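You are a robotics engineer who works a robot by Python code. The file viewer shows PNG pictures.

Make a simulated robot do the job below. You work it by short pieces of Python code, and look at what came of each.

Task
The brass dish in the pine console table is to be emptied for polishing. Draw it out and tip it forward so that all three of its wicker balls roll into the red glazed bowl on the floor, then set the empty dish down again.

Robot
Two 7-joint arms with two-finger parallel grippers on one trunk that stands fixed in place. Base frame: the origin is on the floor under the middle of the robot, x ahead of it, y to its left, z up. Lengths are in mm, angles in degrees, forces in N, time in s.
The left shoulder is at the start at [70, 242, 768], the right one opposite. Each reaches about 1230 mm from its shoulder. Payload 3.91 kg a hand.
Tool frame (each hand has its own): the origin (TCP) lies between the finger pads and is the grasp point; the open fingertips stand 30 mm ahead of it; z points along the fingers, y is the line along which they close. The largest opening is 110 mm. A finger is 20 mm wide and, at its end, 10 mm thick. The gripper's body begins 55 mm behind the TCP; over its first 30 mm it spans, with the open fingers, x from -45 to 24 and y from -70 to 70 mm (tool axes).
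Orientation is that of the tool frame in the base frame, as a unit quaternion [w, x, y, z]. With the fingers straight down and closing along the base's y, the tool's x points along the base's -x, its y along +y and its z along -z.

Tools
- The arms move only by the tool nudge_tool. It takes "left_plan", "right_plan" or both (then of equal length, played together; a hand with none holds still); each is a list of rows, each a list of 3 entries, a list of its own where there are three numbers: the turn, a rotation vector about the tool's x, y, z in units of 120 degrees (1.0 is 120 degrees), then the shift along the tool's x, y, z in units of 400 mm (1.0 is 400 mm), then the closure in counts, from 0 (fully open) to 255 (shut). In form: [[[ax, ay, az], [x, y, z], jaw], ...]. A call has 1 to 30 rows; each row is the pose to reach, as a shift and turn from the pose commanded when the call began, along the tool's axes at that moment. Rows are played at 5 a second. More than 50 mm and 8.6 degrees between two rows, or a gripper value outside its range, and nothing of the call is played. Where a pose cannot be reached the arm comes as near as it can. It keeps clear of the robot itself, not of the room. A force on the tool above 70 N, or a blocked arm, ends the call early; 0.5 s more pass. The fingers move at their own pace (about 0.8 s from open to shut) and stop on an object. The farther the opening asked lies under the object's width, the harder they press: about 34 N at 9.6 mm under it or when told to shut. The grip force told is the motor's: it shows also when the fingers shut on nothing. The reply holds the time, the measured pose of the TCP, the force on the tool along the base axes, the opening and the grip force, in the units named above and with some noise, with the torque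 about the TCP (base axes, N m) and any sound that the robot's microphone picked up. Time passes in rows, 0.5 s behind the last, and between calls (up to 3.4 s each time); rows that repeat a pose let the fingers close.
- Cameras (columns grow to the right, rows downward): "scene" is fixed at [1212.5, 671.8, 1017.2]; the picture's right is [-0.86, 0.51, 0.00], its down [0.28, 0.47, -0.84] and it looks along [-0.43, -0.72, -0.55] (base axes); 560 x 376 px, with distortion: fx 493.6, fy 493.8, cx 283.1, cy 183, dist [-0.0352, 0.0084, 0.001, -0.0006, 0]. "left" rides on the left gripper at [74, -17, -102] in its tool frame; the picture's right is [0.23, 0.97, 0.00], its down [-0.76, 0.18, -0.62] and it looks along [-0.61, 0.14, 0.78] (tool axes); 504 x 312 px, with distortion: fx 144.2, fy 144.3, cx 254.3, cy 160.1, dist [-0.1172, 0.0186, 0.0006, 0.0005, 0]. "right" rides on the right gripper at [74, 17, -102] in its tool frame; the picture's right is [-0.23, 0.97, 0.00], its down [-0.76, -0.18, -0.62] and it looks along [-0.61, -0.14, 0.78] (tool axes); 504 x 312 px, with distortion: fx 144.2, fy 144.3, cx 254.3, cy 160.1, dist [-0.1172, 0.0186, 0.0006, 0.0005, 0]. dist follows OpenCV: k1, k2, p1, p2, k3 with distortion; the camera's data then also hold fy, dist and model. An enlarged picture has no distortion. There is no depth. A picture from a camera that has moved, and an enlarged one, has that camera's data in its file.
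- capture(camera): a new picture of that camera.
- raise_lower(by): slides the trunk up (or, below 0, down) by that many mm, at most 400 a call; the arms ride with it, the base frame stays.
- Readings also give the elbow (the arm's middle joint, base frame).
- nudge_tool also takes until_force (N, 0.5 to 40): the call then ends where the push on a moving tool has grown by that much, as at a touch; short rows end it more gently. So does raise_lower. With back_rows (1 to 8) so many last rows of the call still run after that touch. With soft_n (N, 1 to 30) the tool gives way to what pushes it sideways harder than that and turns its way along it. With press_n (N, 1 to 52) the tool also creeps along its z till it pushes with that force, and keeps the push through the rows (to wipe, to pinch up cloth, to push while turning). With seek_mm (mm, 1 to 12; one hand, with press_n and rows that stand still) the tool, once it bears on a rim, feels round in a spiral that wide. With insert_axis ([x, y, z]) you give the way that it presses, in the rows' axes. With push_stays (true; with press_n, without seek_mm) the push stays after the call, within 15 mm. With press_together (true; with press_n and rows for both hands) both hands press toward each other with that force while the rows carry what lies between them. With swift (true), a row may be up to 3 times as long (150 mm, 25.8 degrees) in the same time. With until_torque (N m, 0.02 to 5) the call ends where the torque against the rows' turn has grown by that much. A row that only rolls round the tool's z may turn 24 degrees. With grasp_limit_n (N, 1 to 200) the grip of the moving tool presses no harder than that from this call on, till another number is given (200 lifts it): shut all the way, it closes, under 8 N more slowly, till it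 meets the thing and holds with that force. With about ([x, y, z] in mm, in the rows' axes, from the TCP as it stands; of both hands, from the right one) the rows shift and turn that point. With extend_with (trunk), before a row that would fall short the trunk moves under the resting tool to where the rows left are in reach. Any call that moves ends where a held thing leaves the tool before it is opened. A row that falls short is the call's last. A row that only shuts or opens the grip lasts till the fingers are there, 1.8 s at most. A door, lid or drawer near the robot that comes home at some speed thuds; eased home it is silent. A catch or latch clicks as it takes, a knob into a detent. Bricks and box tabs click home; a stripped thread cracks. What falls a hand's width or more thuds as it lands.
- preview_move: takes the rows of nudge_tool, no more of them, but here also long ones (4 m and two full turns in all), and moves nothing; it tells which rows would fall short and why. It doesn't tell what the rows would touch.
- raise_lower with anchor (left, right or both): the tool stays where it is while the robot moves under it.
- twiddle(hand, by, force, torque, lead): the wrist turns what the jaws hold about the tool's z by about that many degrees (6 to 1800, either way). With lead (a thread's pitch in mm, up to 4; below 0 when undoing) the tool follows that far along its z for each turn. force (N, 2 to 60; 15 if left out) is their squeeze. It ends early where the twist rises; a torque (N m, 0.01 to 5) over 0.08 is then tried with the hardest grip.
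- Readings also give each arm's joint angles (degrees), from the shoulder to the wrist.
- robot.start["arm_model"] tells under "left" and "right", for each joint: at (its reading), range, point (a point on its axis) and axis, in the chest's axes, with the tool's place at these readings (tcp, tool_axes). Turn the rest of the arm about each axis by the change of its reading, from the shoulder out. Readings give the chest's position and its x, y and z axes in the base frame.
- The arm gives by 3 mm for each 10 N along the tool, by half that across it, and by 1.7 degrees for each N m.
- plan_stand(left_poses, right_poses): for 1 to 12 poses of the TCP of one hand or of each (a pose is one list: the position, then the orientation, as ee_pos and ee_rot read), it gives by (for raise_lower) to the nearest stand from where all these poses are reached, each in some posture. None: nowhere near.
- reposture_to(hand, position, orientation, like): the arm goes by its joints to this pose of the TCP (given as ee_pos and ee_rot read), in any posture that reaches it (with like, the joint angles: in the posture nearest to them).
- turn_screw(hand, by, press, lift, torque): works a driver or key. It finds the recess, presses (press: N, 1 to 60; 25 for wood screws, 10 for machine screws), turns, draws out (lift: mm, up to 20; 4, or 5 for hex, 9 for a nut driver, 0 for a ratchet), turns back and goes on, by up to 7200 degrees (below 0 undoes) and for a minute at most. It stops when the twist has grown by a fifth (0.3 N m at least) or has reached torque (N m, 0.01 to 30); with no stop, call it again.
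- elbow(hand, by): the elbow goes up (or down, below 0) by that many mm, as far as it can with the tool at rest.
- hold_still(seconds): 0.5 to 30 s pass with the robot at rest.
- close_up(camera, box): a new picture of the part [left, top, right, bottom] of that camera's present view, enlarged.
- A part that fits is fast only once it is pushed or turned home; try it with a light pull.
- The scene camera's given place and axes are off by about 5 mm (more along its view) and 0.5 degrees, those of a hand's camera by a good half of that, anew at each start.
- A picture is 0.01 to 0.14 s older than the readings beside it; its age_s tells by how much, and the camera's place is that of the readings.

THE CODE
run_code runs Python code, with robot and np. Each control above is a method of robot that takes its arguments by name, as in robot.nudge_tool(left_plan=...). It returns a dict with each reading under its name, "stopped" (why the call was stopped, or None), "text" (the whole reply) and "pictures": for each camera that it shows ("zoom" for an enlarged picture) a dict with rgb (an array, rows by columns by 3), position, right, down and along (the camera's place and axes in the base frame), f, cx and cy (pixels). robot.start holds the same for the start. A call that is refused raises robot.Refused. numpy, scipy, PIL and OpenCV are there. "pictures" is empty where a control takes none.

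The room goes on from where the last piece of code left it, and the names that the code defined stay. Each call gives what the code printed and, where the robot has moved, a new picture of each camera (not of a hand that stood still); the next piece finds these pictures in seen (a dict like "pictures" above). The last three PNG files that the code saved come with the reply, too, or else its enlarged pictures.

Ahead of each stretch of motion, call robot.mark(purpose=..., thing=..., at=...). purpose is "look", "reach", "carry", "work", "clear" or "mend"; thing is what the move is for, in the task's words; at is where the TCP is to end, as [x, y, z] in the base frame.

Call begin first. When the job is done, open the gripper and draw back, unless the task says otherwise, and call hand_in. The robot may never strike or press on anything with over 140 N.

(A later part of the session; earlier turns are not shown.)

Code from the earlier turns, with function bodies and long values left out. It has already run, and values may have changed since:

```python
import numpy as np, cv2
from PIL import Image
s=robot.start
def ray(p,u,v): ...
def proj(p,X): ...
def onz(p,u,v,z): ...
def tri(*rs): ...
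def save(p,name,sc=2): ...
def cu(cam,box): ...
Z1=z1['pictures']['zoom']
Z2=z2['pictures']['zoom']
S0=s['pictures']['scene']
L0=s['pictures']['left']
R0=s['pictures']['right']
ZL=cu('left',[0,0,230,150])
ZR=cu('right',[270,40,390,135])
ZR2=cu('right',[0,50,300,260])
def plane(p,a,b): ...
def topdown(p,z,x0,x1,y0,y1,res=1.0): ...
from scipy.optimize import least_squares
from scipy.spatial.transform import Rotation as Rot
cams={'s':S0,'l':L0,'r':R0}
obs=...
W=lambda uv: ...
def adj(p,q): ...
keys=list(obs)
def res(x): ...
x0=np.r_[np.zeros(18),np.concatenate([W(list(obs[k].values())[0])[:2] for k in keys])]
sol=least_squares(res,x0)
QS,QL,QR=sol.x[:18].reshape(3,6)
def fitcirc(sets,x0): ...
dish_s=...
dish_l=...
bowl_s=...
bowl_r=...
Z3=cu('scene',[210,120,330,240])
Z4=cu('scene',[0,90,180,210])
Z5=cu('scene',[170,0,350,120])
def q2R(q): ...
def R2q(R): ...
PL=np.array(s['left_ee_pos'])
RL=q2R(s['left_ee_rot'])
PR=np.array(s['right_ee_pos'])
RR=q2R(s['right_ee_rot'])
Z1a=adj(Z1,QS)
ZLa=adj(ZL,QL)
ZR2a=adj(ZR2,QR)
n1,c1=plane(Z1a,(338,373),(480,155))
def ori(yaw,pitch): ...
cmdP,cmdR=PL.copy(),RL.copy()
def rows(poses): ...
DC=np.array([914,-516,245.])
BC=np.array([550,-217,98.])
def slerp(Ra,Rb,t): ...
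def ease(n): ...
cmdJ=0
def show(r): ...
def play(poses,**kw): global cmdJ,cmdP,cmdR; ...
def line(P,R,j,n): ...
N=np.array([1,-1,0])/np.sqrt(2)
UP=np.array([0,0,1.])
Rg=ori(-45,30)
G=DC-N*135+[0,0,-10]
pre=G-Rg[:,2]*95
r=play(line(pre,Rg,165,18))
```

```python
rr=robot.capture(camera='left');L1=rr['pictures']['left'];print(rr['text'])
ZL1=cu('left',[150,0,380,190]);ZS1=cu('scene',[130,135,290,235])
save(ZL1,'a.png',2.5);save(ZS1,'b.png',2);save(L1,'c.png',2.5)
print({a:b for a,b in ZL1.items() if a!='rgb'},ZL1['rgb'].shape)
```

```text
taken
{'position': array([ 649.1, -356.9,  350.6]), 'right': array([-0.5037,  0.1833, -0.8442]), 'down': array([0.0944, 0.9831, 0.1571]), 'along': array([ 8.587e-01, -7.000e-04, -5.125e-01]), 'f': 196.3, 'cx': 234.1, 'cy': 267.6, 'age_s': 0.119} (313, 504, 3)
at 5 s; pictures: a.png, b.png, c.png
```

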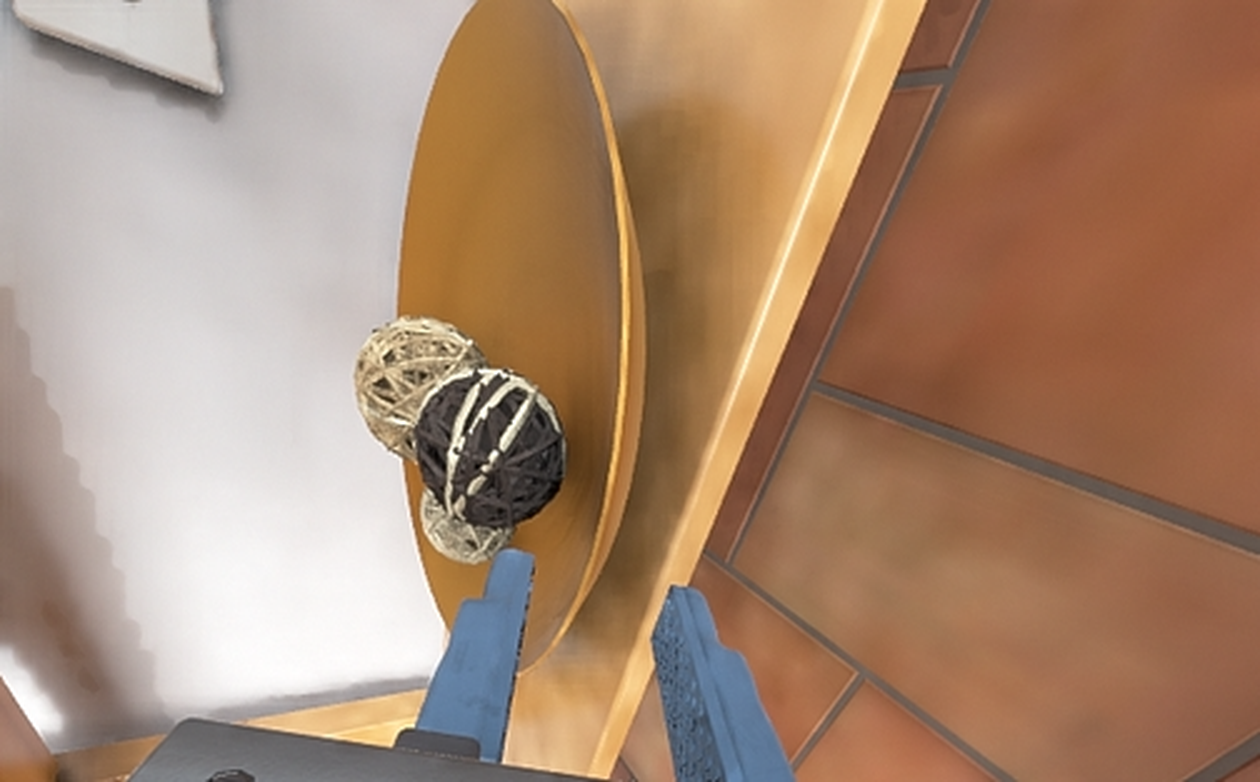

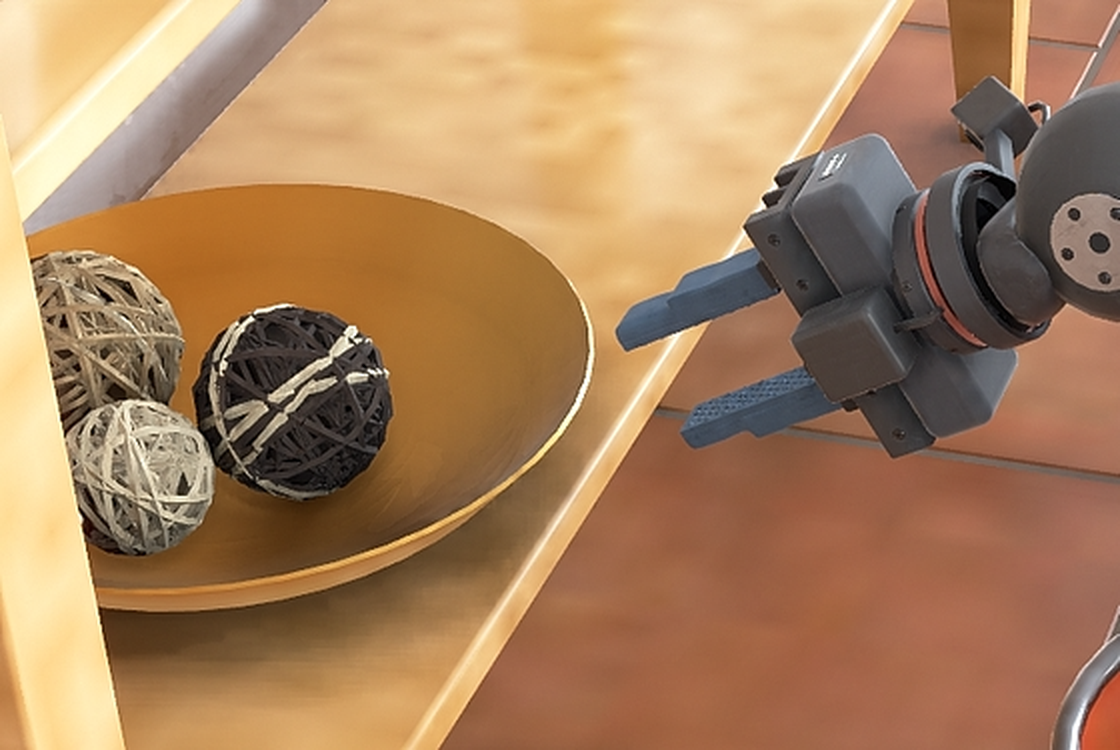

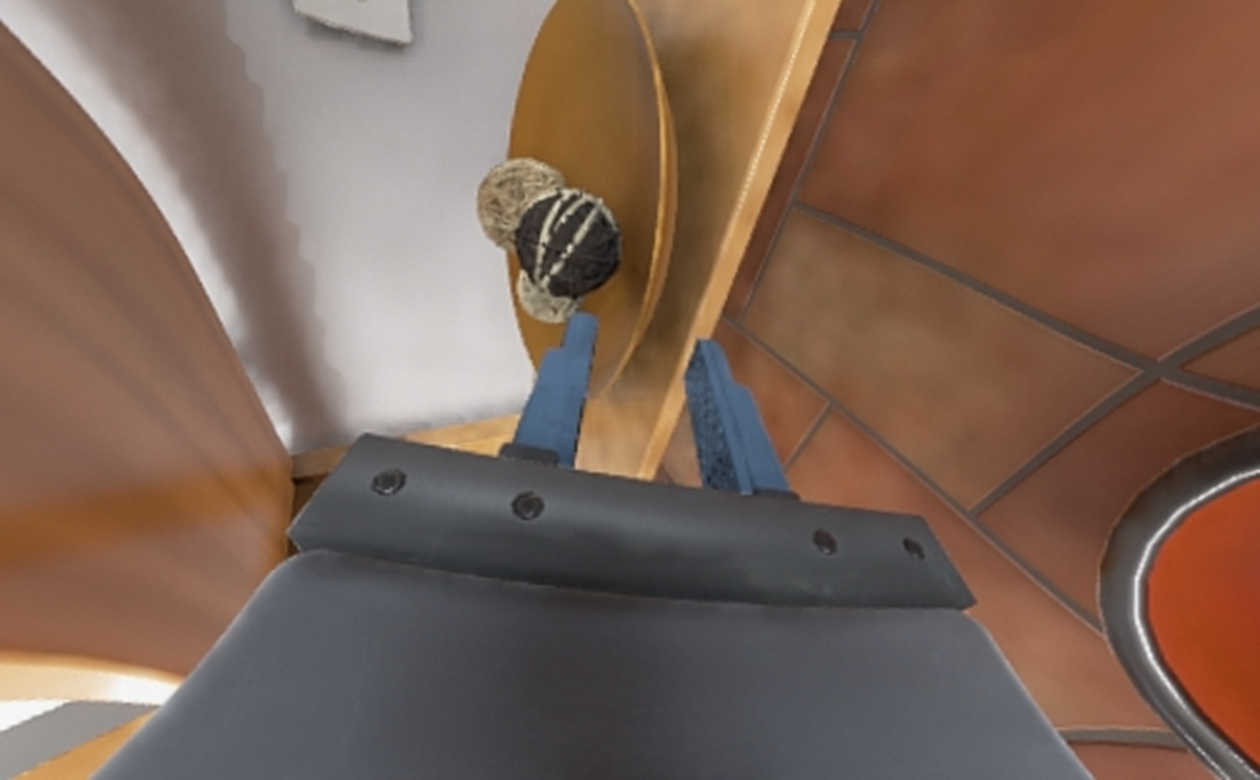

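```python
def adjc(p,q):
    M=np.c_[p['right'],p['down'],p['along']]
    return adj(p,np.r_[M@q[:3],M@q[3:]])
sc=lambda pts,k:[(u/k,v/k) for u,v in pts]
dish_l1=sc([(476,0),(440,55),(413,135),(400,230),(398,300),(405,470),(420,580),(442,635),(535,665),(580,605),(610,500),(626,400),(631,300),(622,200),(600,95),(566,10)],2.5)
dish_s1=sc([(30,234),(140,198),(290,183),(400,194),(500,228),(570,280),(595,350),(570,428),(480,504),(380,552),(250,585),(110,594)],2)
fl=[(k,c,cams[c],proj(cams[c],W(uv))[0]) for k in obs for c,uv in obs[k].items()]
fl+=[('A','l',ZL1,np.array([862,673])/2.5),('E','l',L1,np.array([1153,367])/2.5),('B','l',L1,np.array([972,515])/2.5)]
P1=np.array(r['left_ee_pos']);R1=q2R(r['left_ee_rot'])
tips=[(Z3,PL+RL@t,np.array(uv)/2) for t,uv in zip(([-10,65,30],[10,65,30],[-10,-55,30],[10,-55,30]),[(547,717),(607,693),(353,501),(410,480)])]
def res(x):
    Q={'s':x[:6],'l':x[6:12],'r':x[12:18]};o=[]
    d=x[18:22];b=x[22:26];F=x[26:].reshape(-1,2)
    for k,c,p,uv in fl:o+=list((proj(adjc(p,Q[c]),np.r_[F[keys.index(k)],0])[0]-uv)/0.7)
    for p,X,uv in tips:o+=list((proj(adjc(p,Q['s']),X)[0]-uv)/3)
    th=np.linspace(0,2*np.pi,1441)
    for cc,sets in((d,[('s',Z1,dish_s,1.5),('s',ZS1,dish_s1,1.5),('l',ZL,dish_l,2),('l',ZL1,dish_l1,1)]),(b,[('s',Z2,bowl_s,5),('r',ZR,bowl_r,4)])):
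        C=np.c_[cc[0]+cc[3]*np.cos(th),cc[1]+cc[3]*np.sin(th),th*0+cc[2]]
        for c,p,pts,sg in sets:
            U=proj(adjc(p,Q[c]),C)
            for uv in pts:
                i=np.argmin(((U[:-1]-uv)**2).sum(1));t=U[i+1]-U[i];t/=np.linalg.norm(t);e=uv-U[i]
                o.append((t[0]*e[1]-t[1]*e[0])/sg)
    o+=list(x[:3]/4)+list(x[3:6]/.35)
    for j in(6,12): o+=list(x[j:j+3]/2.2)+list(x[j+3:j+6]/.22)
    return o
x0=np.r_[np.zeros(18),914,-516,245,152,550,-217,98,130,sol.x[18:]]
so=least_squares(res,x0,diff_step=None);print(so.cost,len(so.fun),so.x[:18].reshape(3,6).round(2),so.x[18:26].round(1))
Q={'s':so.x[:6],'l':so.x[6:12],'r':so.x[12:18]}
A=lambda p,c:adjc(p,Q[c])
n1,c1=plane(A(ZS1,'s'),(410/2,747/2),(895/2,2/2))
for uv in sc([(880,3),(595,770)],2.5):
    o,d=ray(A(ZL1,'l'),*uv);X=o+d*(c1-n1@o)/(n1@d);print('shelf',X,X@N)
print('dark',tri(ray(A(ZS1,'s'),292/2,402/2),ray(A(ZL1,'l'),490/2.5,447/2.5)))
print('white',tri(ray(A(ZS1,'s'),137/2,477/2),ray(A(ZL1,'l'),468/2.5,517/2.5)))
print('tan',tri(ray(A(ZS1,'s'),86/2,347/2),ray(A(ZL1,'l'),422/2.5,388/2.5)))
# underside silhouette: rays in (r,z)
dc=so.x[18:22]
import matplotlib; matplotlib.use('Agg')
```

```text
38.31896115198417 148 [[-4.64 -2.12  2.03  0.03  0.25 -0.13]
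 [-1.82 -3.8   5.86  0.22  0.11  0.08]
 [ 1.43 -2.04 -1.92  0.1   0.24 -0.02]] [ 909.8 -512.6  243.3  150.8  546.8 -216.2   98.   128.9]
shelf [ 707.15479293 -514.12229926  194.60394379] 863.5733136015893
shelf [ 930.12565777 -296.90057833  190.02518401] 867.6385722412605
dark (array([ 890.45306419, -485.90505239,  238.56929699]), [np.float64(0.9203041158320878), np.float64(0.9203041158319144)])
white (array([ 959.15681098, -474.23991649,  232.22095363]), [np.float64(0.09588270199552996), np.float64(0.09588270199550825)])
tan (array([ 952.59100542, -553.48317947,  248.01969045]), [np.float64(1.1613338157423332), np.float64(1.161333815742285)])
Traceback (most recent call last):
  File "code9", line 40, in <module>
    import matplotlib; matplotlib.use('Agg')
    ^^^^^^^^^^^^^^^^^
ModuleNotFoundError: No module named 'matplotlib'
at 5 s; pictures: none, as the robot has not moved
```

```python
ZL2=cu('left',[225,40,305,130]);save(ZL2,'b.png',2.5)
sil=[(A(ZL1,'l'),uv) for uv in sc([(628,190),(638,240),(645,290),(646,350),(642,420),(631,490),(612,555)],2.5)]+[(A(ZS1,'s'),uv) for uv in sc([(110,609),(200,611),(300,595),(380,568),(440,538)],2)]
rs=np.arange(90,153,5.)
print('r   ',rs)
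for p,uv in sil:
    o,d=ray(p,*uv);t=np.linspace(50,1800,7000);X=o+t[:,None]*d
    rr_=np.hypot(X[:,0]-dc[0],X[:,1]-dc[1]);i=np.argmin(rr_)
    print(np.round([np.interp(a,rr_[:i][::-1],X[:i,2][::-1],left=np.nan) for a in rs],0))
for t in ([10,-19,30],[10,19,30],[-10,19,30],[10,29,30],[10,-29,30]):
    print(t,(proj(A(ZL1,'l'),P1+R1@t)*2.5).round(),(proj(ZL1,P1+R1@t)*2.5).round())
for t in ([-10,-19,30],[-10,19,30],[-10,29,30],[-10,-29,30]):
    print(t,(proj(A(ZS1,'s'),P1+R1@t)*2).round())
```

```text
r    [ 90.  95. 100. 105. 110. 115. 120. 125. 130. 135. 140. 145. 150.]
[ nan  nan  nan  nan  nan 194. 204. 212. 218. 224. 230. 235. 239.]
[ nan  nan 179. 189. 196. 203. 208. 214. 219. 224. 229. 233. 238.]
[177. 183. 189. 195. 200. 205. 209. 214. 218. 223. 227. 231. 236.]
[185. 189. 194. 198. 202. 207. 211. 215. 219. 223. 227. 231. 235.]
[188. 192. 195. 199. 203. 207. 211. 215. 219. 223. 227. 230. 234.]
[186. 190. 194. 198. 203. 207. 211. 215. 219. 223. 226. 230. 234.]
[176. 183. 189. 194. 199. 204. 209. 214. 218. 223. 227. 231. 236.]
[186. 190. 195. 200. 204. 208. 212. 216. 221. 225. 229. 233. 237.]
[190. 194. 198. 201. 205. 209. 213. 216. 220. 224. 228. 231. 235.]
[191. 194. 198. 202. 206. 209. 213. 217. 220. 224. 228. 232. 235.]
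[188. 192. 197. 201. 205. 209. 213. 217. 221. 225. 229. 233. 237.]
[178. 185. 191. 197. 202. 207. 212. 217. 221. 226. 230. 234. 239.]
[10, -19, 30] [[524. 560.]] [[522. 549.]]
[10, 19, 30] [[655. 587.]] [[647. 576.]]
[-10, 19, 30] [[635. 642.]] [[628. 630.]]
[10, 29, 30] [[687. 594.]] [[678. 583.]]
[10, -29, 30] [[488. 552.]] [[487. 542.]]
[-10, -19, 30] [[616. 353.]]
[-10, 19, 30] [[668. 430.]]
[-10, 29, 30] [[681. 450.]]
[-10, -29, 30] [[603. 332.]]
at 5 s; pictures: b.png
```

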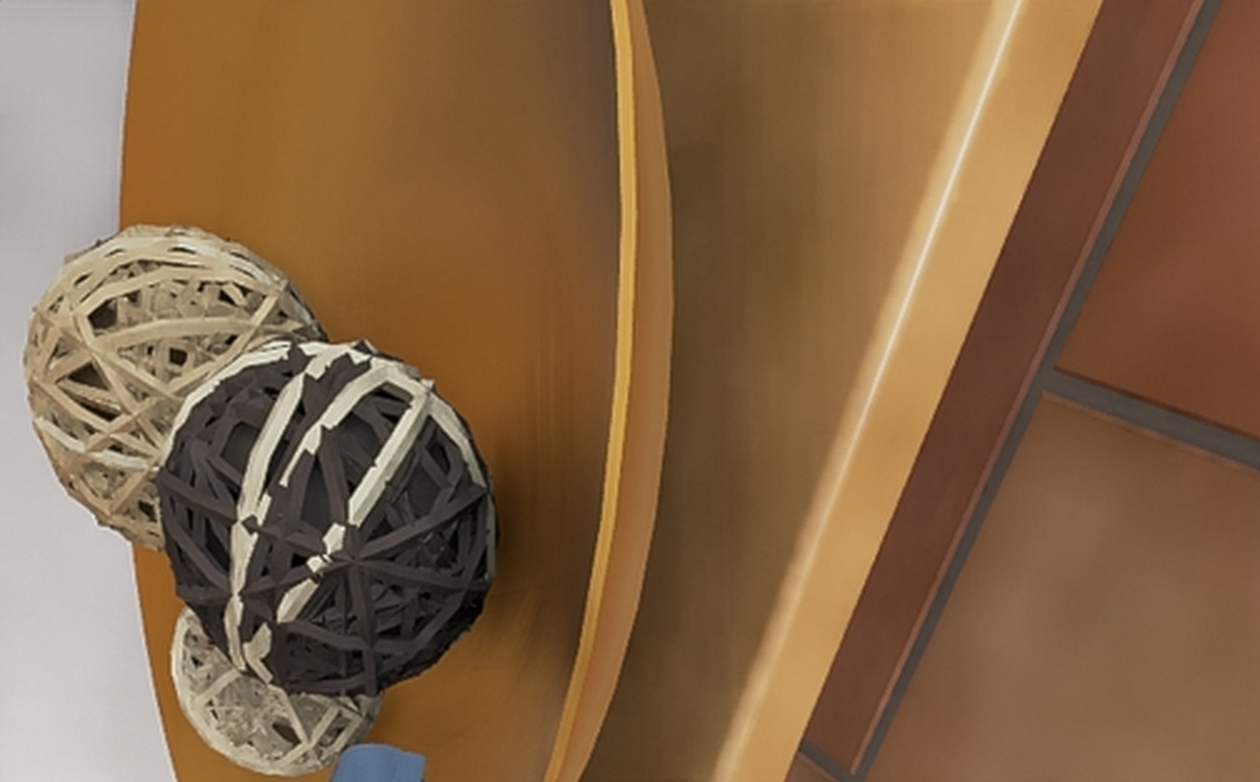

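```python
def overlay(p,curves,k=2,col=(0,255,0)):
    im=cv2.resize(p['rgb'],None,fx=k,fy=k,interpolation=cv2.INTER_CUBIC)
    for C in curves:
        U=(proj(p,np.array(C))+.5)*k-.5
        cv2.polylines(im,[(U*16).astype(np.int32)],False,col,1,cv2.LINE_AA,4)
    return im
def fing(P,R,w):
    o=[]
    for sg in(1,-1):
        a,b=sg*w/2,sg*(w/2+10)
        o.append([P+R@t for t in([10,a,30],[10,b,30],[-10,b,30],[-10,a,30],[10,a,30],[10,a,-35],[-10,a,-35],[-10,a,30])])
    return o
ZL3=cu('left',[190,110,330,205]);ZS2=cu('scene',[205,150,285,204])
Image.fromarray(overlay(ZL3,fing(P1,R1,38.1))).save('a.png')
Image.fromarray(overlay(A(ZS2,'s'),fing(P1,R1,38.1))).save('b.png')
Image.fromarray(overlay(L0,fing(PL,RL,110),4)[350:850,450:1600]).save('c.png')
for p in (seen['left'],L1,ZL1,ZL2,ZL3):print(p['position'],p['along'],R1.T@(p['position']-P1))
```

```text
[ 649.1 -356.9  350.6] [ 8.587e-01 -7.000e-04 -5.125e-01] [  74.27044965  -14.98244062 -102.79648235]
[ 649.1 -356.9  350.6] [ 8.587e-01 -7.000e-04 -5.125e-01] [  74.27044965  -14.98244062 -102.79648235]
[ 649.1 -356.9  350.6] [ 8.587e-01 -7.000e-04 -5.125e-01] [  74.27044965  -14.98244062 -102.79648235]
[ 649.1 -356.9  350.6] [ 8.587e-01 -7.000e-04 -5.125e-01] [  74.27044965  -14.98244062 -102.79648235]
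[ 649.1 -356.9  350.6] [ 8.587e-01 -7.000e-04 -5.125e-01] [  74.27044965  -14.98244062 -102.79648235]
at 5 s; pictures: a.png, b.png, c.png
```

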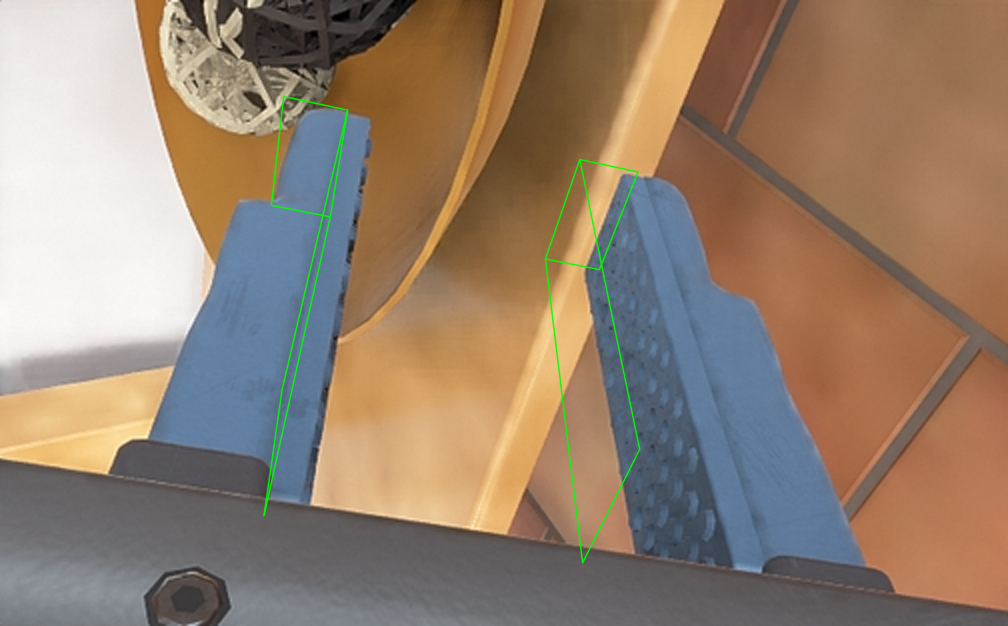

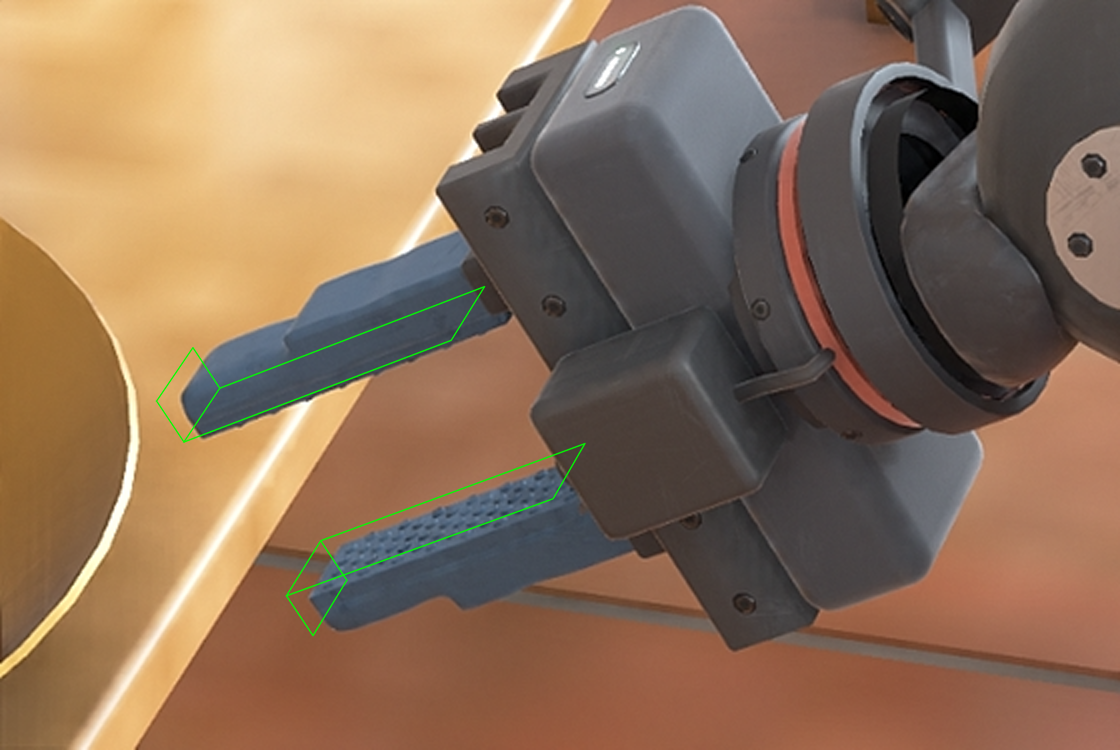

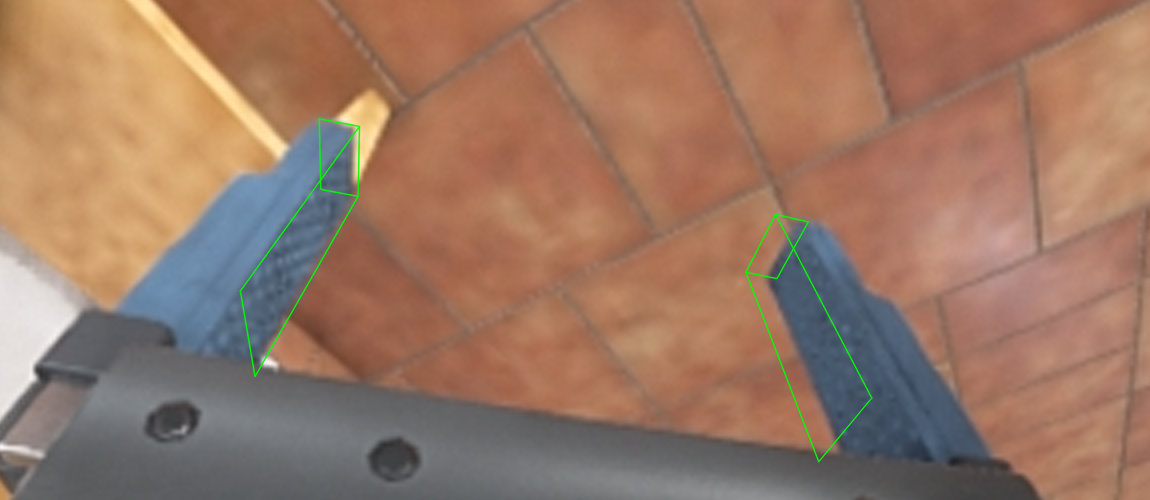

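```python
Mt=RL.T@np.c_[L0['right'],L0['down'],L0['along']]
def toolpose(p):
    R=np.c_[p['right'],p['down'],p['along']]@Mt.T;R=Rot.from_matrix(R).as_matrix()
    return p['position']-R@[74,-17,-102.4],R
P1b,R1b=toolpose(L1);print(P1b,R2q(R1b),R2q(Rg),cmdP, RL.T@(L0['position']-PL), RR.T@(R0['position']-PR))
tips=[('s',Z3,PL+RL@t,np.array(uv)/2,2) for t,uv in zip(([-10,65,30],[10,65,30],[-10,-55,30],[10,-55,30]),[(547,718),(607,695),(353,501),(410,481)])]
tips+=[('s',ZS2,P1b+R1b@t,np.array(uv)/2,2) for t,uv in [([-10,-19,30],(200,439)),([-10,19,30],(307,597)),([-10,29,30],(332,636))]]
tips+=[('l',ZL3,P1b+R1b@t,np.array(uv)/2,1.5) for t,uv in [([10,-19,30],(372,117)),([10,19,30],(621,172)),([-10,19,30],(584,272))]]
tips+=[('l',L0,PL+RL@t,(np.array(uv)+[450,350]+.5)/4-.5,.7) for t,uv in [([10,-55,30],(353,124)),([10,55,30],(800,219)),([-10,55,30],(768,280))]]
def res(x):
    Q={'s':x[:6],'l':x[6:12],'r':x[12:18]};o=[]
    d=x[18:22];b=x[22:26];F=x[26:].reshape(-1,2)
    for k,c,p,uv in fl:o+=list((proj(adjc(p,Q[c]),np.r_[F[keys.index(k)],0])[0]-uv)/0.7)
    for c,p,X,uv,sg in tips:o+=list((proj(adjc(p,Q[c]),X)[0]-uv)/sg)
    th=np.linspace(0,2*np.pi,1441)
    for cc,sets in((d,[('s',Z1,dish_s,1.5),('s',ZS1,dish_s1,1.5),('l',ZL,dish_l,3),('l',ZL1,dish_l1,1)]),(b,[('s',Z2,bowl_s,5),('r',ZR,bowl_r,4)])):
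        C=np.c_[cc[0]+cc[3]*np.cos(th),cc[1]+cc[3]*np.sin(th),th*0+cc[2]]
        for c,p,pts,sg in sets:
            U=proj(adjc(p,Q[c]),C)
            for uv in pts:
                i=np.argmin(((U[:-1]-uv)**2).sum(1));t=U[i+1]-U[i];t/=np.linalg.norm(t);e=uv-U[i]
                o.append((t[0]*e[1]-t[1]*e[0])/sg)
    o+=list(x[:3]/[4,4,8])+list(x[3:6]/.35)
    for j in(6,12): o+=list(x[j:j+3]/[2.5,2.5,5])+list(x[j+3:j+6]/.25)
    return o
so=least_squares(res,so.x);print(so.cost,len(so.fun),so.x[:18].reshape(3,6).round(2),so.x[18:26].round(1))
print(np.round(so.fun[2*len(fl):2*len(fl)+2*len(tips)],1))
Q={'s':so.x[:6],'l':so.x[6:12],'r':so.x[12:18]};dc=so.x[18:22];bc=so.x[22:26]
n1,c1=plane(A(ZS1,'s'),(410/2,747/2),(895/2,2/2))
for uv in sc([(880,3),(595,770)],2.5):
    o,d=ray(A(ZL1,'l'),*uv);X=o+d*(c1-n1@o)/(n1@d);print('shelf',X,X@N)
print('dark',tri(ray(A(ZS1,'s'),292/2,402/2),ray(A(ZL1,'l'),490/2.5,447/2.5)))
print('white',tri(ray(A(ZS1,'s'),137/2,477/2),ray(A(ZL1,'l'),468/2.5,517/2.5)))
print('tan',tri(ray(A(ZS1,'s'),86/2,347/2),ray(A(ZL1,'l'),422/2.5,388/2.5)))
print('radii',np.array([98,77])/2/ZS1['f']*((np.array([900,-480,235])-S0['position'])@S0['along']))
sil=[(A(ZL2,'l'),uv) for uv in sc([(640,10),(657,100),(670,200),(673,300),(668,400),(656,500),(634,600),(605,700),(575,770)],2.5)]
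print('r   ',rs)
for p,uv in sil:
    o,d=ray(p,*uv);t=np.linspace(50,1800,7000);X=o+t[:,None]*d
    rr_=np.hypot(X[:,0]-dc[0],X[:,1]-dc[1]);i=np.argmin(rr_)
    print(np.round([np.interp(a,rr_[:i][::-1],X[:i,2][::-1],left=np.nan) for a in rs],0))
th=np.linspace(0,2*np.pi,200)
circ=lambda c,r,z:np.c_[c[0]+r*np.cos(th),c[1]+r*np.sin(th),th*0+z]
Image.fromarray(overlay(A(ZL2,'l'),[circ(dc,dc[3],dc[2])])).save('a.png')
Image.fromarray(overlay(A(ZS1,'s'),[circ(dc,dc[3],dc[2])]+fing(P1b,R1b,38))).save('b.png')
```

```text
[ 758.10129746 -361.17853612  284.63659135] [np.float64(0.19140552250909557), np.float64(-0.3316802526375749), np.float64(0.8001482768391375), np.float64(-0.4616436624006156)] [np.float64(0.19134171618254492), np.float64(-0.33141357403559185), np.float64(0.8001031451912655), np.float64(-0.46193976625564337)] [ 760.36520315 -362.36520315  282.5       ] [  74.13404573  -16.84573191 -103.03404573] [  74.17110366   17.0481711  -102.4518289 ]
36.12609757523155 166 [[-2.25 -4.15  4.29 -0.12  0.05 -0.22]
 [-3.21 -2.07 10.5   0.3   0.13  0.07]
 [ 2.16 -1.3  -1.   -0.09  0.23 -0.04]] [ 912.7 -510.2  243.3  150.   549.7 -216.3   97.9  128.7]
[-0.4 -0.1  0.3 -0.2 -0.2 -0.2  0.2  0.   0.6  0.7 -0.5 -0.4 -0.1 -0.2
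  0.3 -0.3  0.  -1.  -1.   1.   0.6  0.3  0.1  0.2 -0.3  0.3]
shelf [ 711.3316112  -511.69223434  194.95467863] 864.80845473487
shelf [ 928.89422131 -297.28644431  192.32365565] 867.0406636201551
dark (array([ 893.50356783, -483.99594888,  238.37820069]), [np.float64(0.8551782662381008), np.float64(0.8551782662383511)])
white (array([ 961.90488747, -472.53180811,  231.93462385]), [np.float64(0.06254075866292405), np.float64(0.06254075866299208)])
tan (array([ 955.65235201, -551.49181361,  247.61328002]), [np.float64(1.1011564120877675), np.float64(1.1011564120879342)])
radii [39.54747226 31.07301392]
r    [ 90.  95. 100. 105. 110. 115. 120. 125. 130. 135. 140. 145. 150.]
[ nan  nan  nan 185. 196. 204. 210. 216. 221. 227. 231. 236. 240.]
[167. 180. 188. 195. 201. 206. 211. 216. 221. 225. 230. 234. 239.]
[182. 187. 192. 197. 202. 207. 211. 216. 220. 224. 228. 233. 237.]
[186. 190. 195. 199. 203. 207. 212. 216. 220. 224. 228. 232. 236.]
[188. 192. 196. 200. 204. 208. 212. 216. 220. 224. 228. 232. 236.]
[189. 193. 197. 201. 205. 209. 213. 216. 220. 224. 228. 232. 236.]
[190. 194. 198. 202. 206. 210. 214. 217. 221. 225. 229. 233. 237.]
[187. 192. 197. 201. 205. 210. 214. 218. 222. 226. 230. 234. 238.]
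[181. 188. 194. 200. 205. 210. 215. 219. 224. 228. 232. 236. 240.]
at 5 s; pictures: a.png, b.png
```

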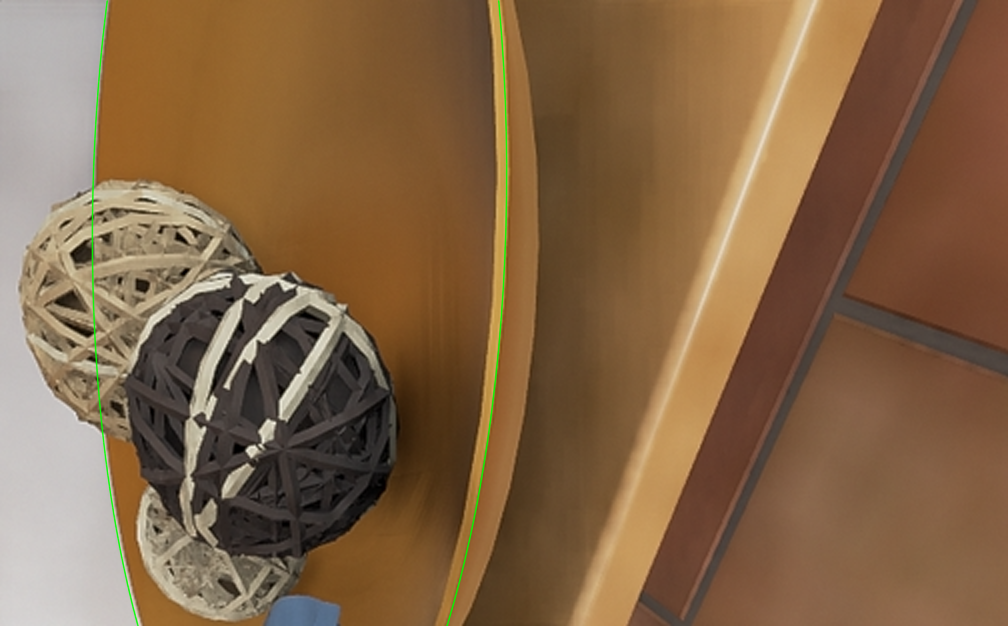

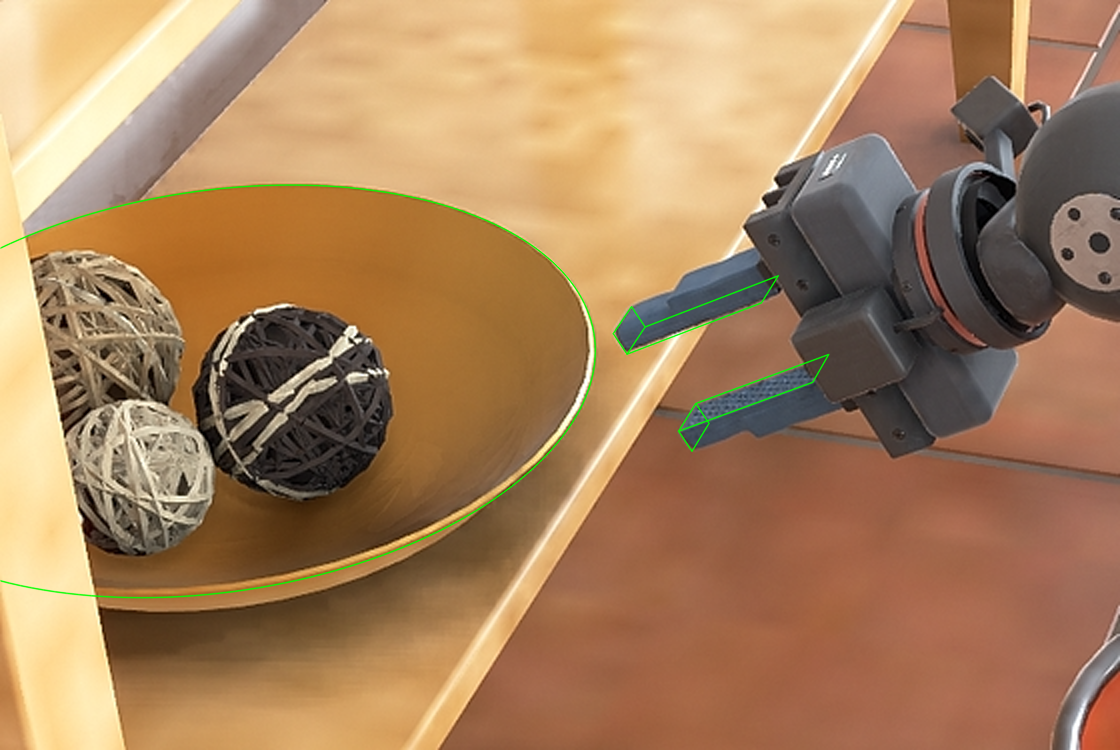

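```python
cmdP=P1b.copy()
DC=np.array([dc[0],dc[1],dc[2]]);BC=bc[:3].copy()
Rg=ori(-45,43);G=np.r_[DC[:2],231.0]-N*136.4
Pm=G-Rg[:,2]*30;Cc=G-Rg[:,2]*70
robot.mark(purpose='reach',thing='brass dish',at=list(G))
ps=[((1-t)**2*cmdP+2*t*(1-t)*Cc+t*t*Pm,slerp(cmdR,Rg,min(1,t*1.3)),165+(200-165)*t) for t in ease(8)]
r=play(ps)
ZL4=cu('left',[200,100,330,200]);ZS4=cu('scene',[180,150,260,204])
P2,R2=toolpose(ZL4);print(P2,Pm)
Image.fromarray(overlay(A(ZL4,'l'),[circ(dc,dc[3],dc[2])]+fing(P2,R2,r['left_width']))).save('a.png')
Image.fromarray(overlay(A(ZS4,'s'),[circ(dc,dc[3],dc[2])]+fing(P2,R2,r['left_width']))).save('b.png')
```

```text
t: 7.0
left_ee_pos: [802.8, -399.2, 251.9]
left_ee_rot: [0.15, -0.353, 0.847, -0.368]
left_ft_force: [-0.1, 1.2, -0.1]
left_torque: [0.01, 0.0, -0.03]
left_width: 23.0
left_gripper_force: 0.0
left_joint angles: [35.1, -13.4, -51.2, 65.6, 12.4, -50.8, 99.7]
left_elbow: [389.9, 88.7, 355.2]
right_ee_pos: [457.7, -449.2, 489.9]
right_ee_rot: [-0.001, -0.001, 1.0, 0.001]
right_ft_force: [-0.6, 0.2, -0.2]
right_torque: [0.02, -0.02, -0.01]
right_width: 110.0
right_gripper_force: 0.0
right_joint angles: [6.1, 94.9, -20.5, 138.4, 82.1, -76.9, 48.2]
right_elbow: [99.9, -781.7, 802.7]
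left joints allow a turn about the tool's z of: [360.0, 0.0]
trunk travel left (down, up): [-213.0, 727.0]
chest position: [4.8, -3.2, 767.7]
chest axes: [[1.0, 0.0, -0.0066], [0.0, 1.0, 0.006], [0.0066, -0.006, 1.0]]
[ 801.62719118 -398.78312605  251.01101117] [ 800.78481157 -398.28431947  251.4599508 ]
at 7 s; pictures: scene, left, a.png, b.png
```

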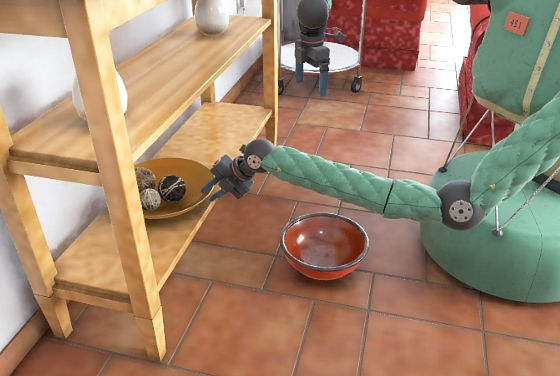

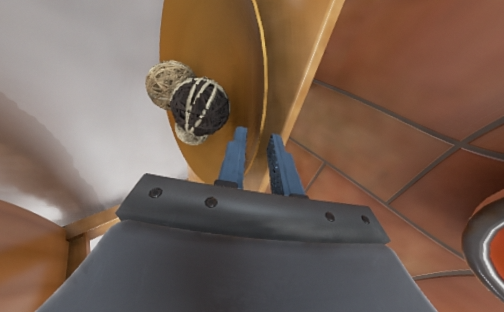

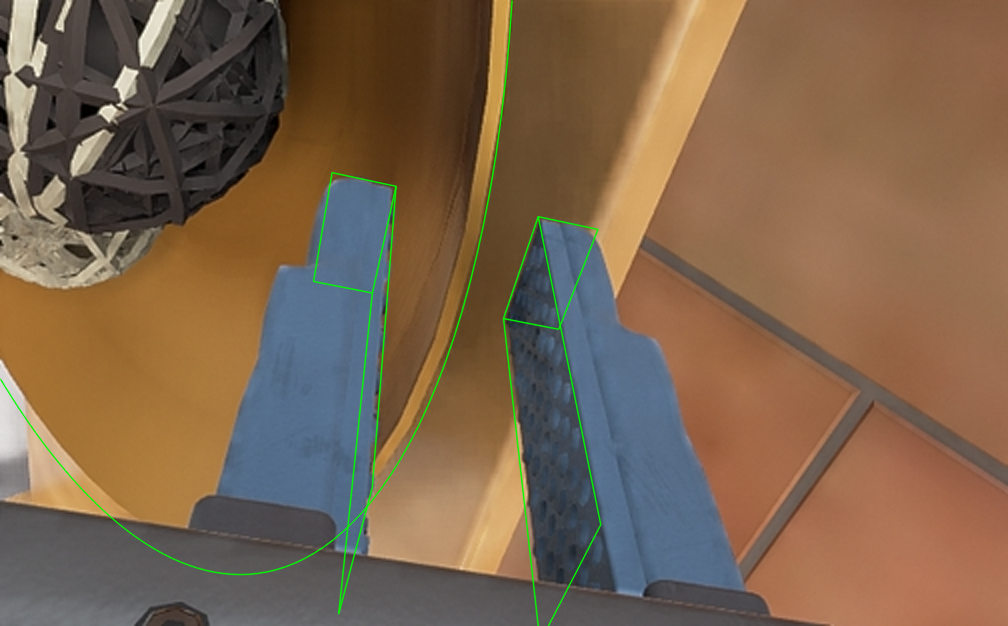

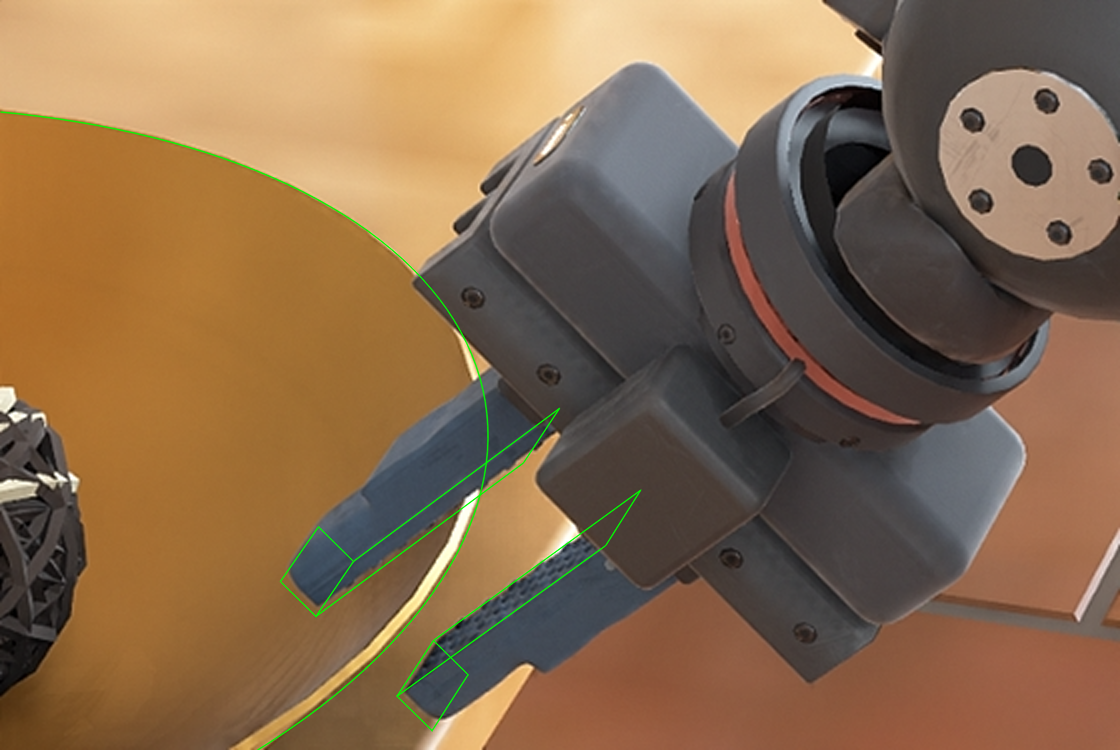

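```python
cmdP=P2.copy()
ps=[(cmdP+(G-cmdP)*t,Rg,219) for t in ease(6)]
r=play(ps,until_force=8)
if r['stopped'] is None and np.linalg.norm(r['left_ft_force'])<3:
    r=play([(cmdP,cmdR,255)])
ZL4=cu('left',[200,100,330,200]);ZS4=cu('scene',[130,135,290,235])
P2,R2=toolpose(ZL4);print(P2,G)
Image.fromarray(overlay(A(ZL4,'l'),[circ(dc,dc[3],dc[2])]+fing(P2,R2,r['left_width']))).save('a.png')
Image.fromarray(overlay(A(ZS4,'s'),[circ(dc,dc[3],dc[2])]+fing(P2,R2,r['left_width']))).save('b.png')
```

```text
t: 8.9
left_ee_pos: [818.5, -413.0, 231.5]
left_ee_rot: [0.151, -0.352, 0.848, -0.367]
left_ft_force: [-0.2, -0.6, 0.1]
left_torque: [0.03, 0.03, -0.03]
left_width: 16.2
left_gripper_force: 0.0
left_joint angles: [38.4, -14.3, -54.5, 59.0, 14.6, -46.4, 101.9]
left_elbow: [407.6, 78.5, 377.7]
right_ee_pos: [457.7, -449.1, 489.9]
right_ee_rot: [-0.001, -0.001, 1.0, 0.001]
right_ft_force: [-0.1, -0.1, -0.2]
right_torque: [-0.01, -0.02, 0.01]
right_width: 110.0
right_gripper_force: 0.1
right_joint angles: [6.0, 94.9, -20.5, 138.4, 82.0, -76.9, 48.2]
right_elbow: [99.9, -781.7, 802.7]
left joints allow a turn about the tool's z of: [240.0, 0.0]
trunk travel left (down, up): [-213.0, 727.0]
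chest position: [5.4, -4.1, 767.8]
chest axes: [[1.0, 0.0001, -0.0067], [0.0, 1.0, 0.0061], [0.0067, -0.0061, 1.0]]
t: 9.7
left_ee_pos: [816.9, -415.1, 233.6]
left_ee_rot: [0.15, -0.355, 0.844, -0.373]
left_ft_force: [1.0, -0.1, 4.0]
left_mean force: [1.55, -0.54, 2.86]
left_torque: [-0.23, 0.22, 0.17]
left_width: 6.9
left_gripper_force: 34.1
left_joint angles: [38.1, -14.3, -54.2, 59.3, 14.5, -45.9, 102.2]
left_elbow: [404.1, 80.1, 377.9]
right_ee_pos: [457.7, -449.1, 489.8]
right_ee_rot: [-0.001, -0.001, 1.0, 0.001]
right_ft_force: [0.4, -0.2, -0.7]
right_mean force: [-0.06, 0.06, -0.09]
right_torque: [0.01, 0.01, -0.03]
right_width: 110.0
right_gripper_force: 0.1
right_joint angles: [6.0, 94.8, -20.5, 138.4, 81.9, -76.9, 48.2]
right_elbow: [100.2, -783.8, 803.3]
left joints allow a turn about the tool's z of: [240.0, 0.0]
trunk travel left (down, up): [-213.0, 727.0]
chest position: [5.3, -4.0, 767.8]
chest axes: [[1.0, 0.0001, -0.0064], [0.0, 1.0, 0.0059], [0.0064, -0.0059, 1.0]]
[ 816.21490428 -413.33539945  233.47024194] [ 816.29916643 -413.79867433  231.        ]
at 10 s; pictures: scene, left, a.png, b.png
```

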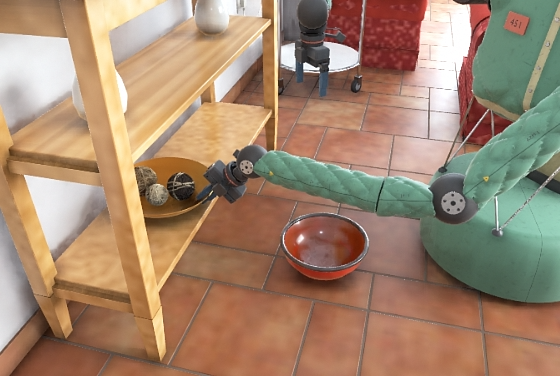

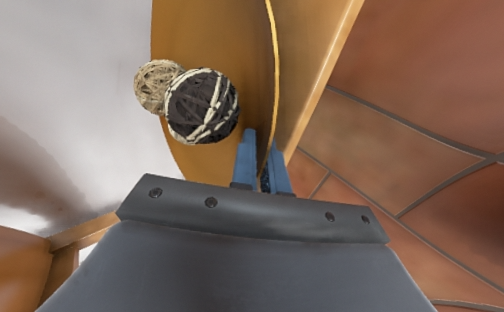

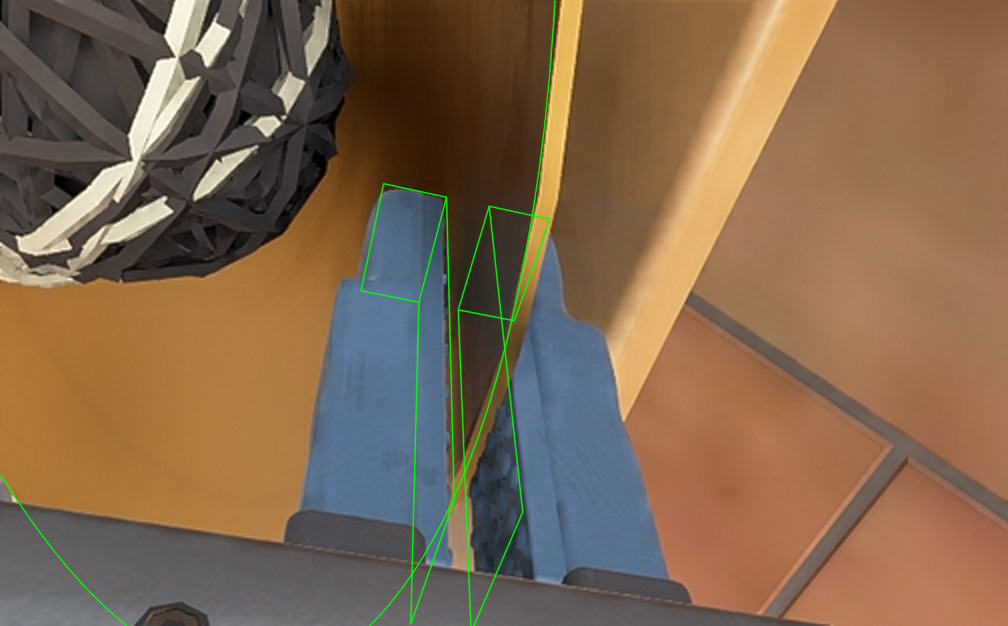

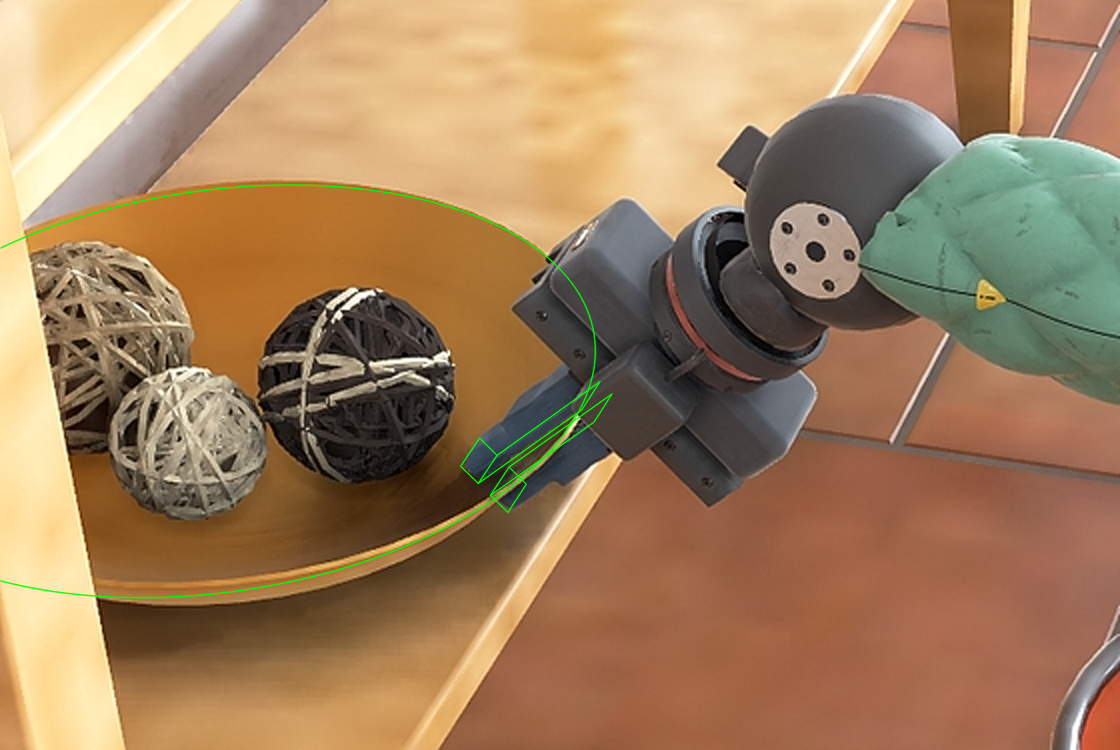

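```python
G0=cmdP.copy()
Pe=G0-N*45+UP*28
robot.mark(purpose='carry',thing='brass dish',at=list(Pe))
Cc=G0+UP*28
ps=[((1-t)**2*G0+2*t*(1-t)*Cc+t*t*Pe,Rg,255) for t in ease(8)]
r=play(ps)
ZS5=cu('scene',[130,130,290,230]);L5=robot.capture(camera='left')['pictures']['left']
P5,R5=toolpose(L5);print(P5,Pe)
sh=P5-G
Image.fromarray(overlay(A(L5,'l'),[circ(dc,dc[3],dc[2])+sh],2.5)).save('a.png')
Image.fromarray(overlay(A(ZS5,'s'),[circ(dc,dc[3],dc[2])+sh])).save('b.png')
```

```text
t: 12.0
left_ee_pos: [784.6, -382.5, 260.0]
left_ee_rot: [0.148, -0.351, 0.849, -0.367]
left_ft_force: [0.3, 0.3, -5.2]
left_torque: [0.4, 0.41, 0.01]
left_width: 6.7
left_gripper_force: 34.0
left_joint angles: [35.3, -9.7, -54.8, 71.3, 13.9, -53.2, 103.2]
left_elbow: [392.2, 123.5, 350.7]
right_ee_pos: [457.8, -449.1, 489.9]
right_ee_rot: [-0.001, -0.001, 1.0, 0.001]
right_ft_force: [0.0, -0.3, 0.0]
right_torque: [0.01, 0.02, 0.01]
right_width: 110.0
right_gripper_force: 0.0
right_joint angles: [6.1, 94.9, -20.5, 138.4, 82.0, -76.8, 48.2]
right_elbow: [99.2, -780.8, 803.0]
left joints allow a turn about the tool's z of: [360.0, -10.0]
trunk travel left (down, up): [-213.0, 727.0]
chest position: [5.7, -4.1, 767.3]
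chest axes: [[1.0, 0.0001, -0.007], [0.0, 1.0, 0.006], [0.007, -0.006, 1.0]]
[ 782.08860325 -382.50789247  260.79727443] [ 784.47936127 -381.97886918  259.        ]
at 12 s; pictures: scene, left, a.png, b.png
```

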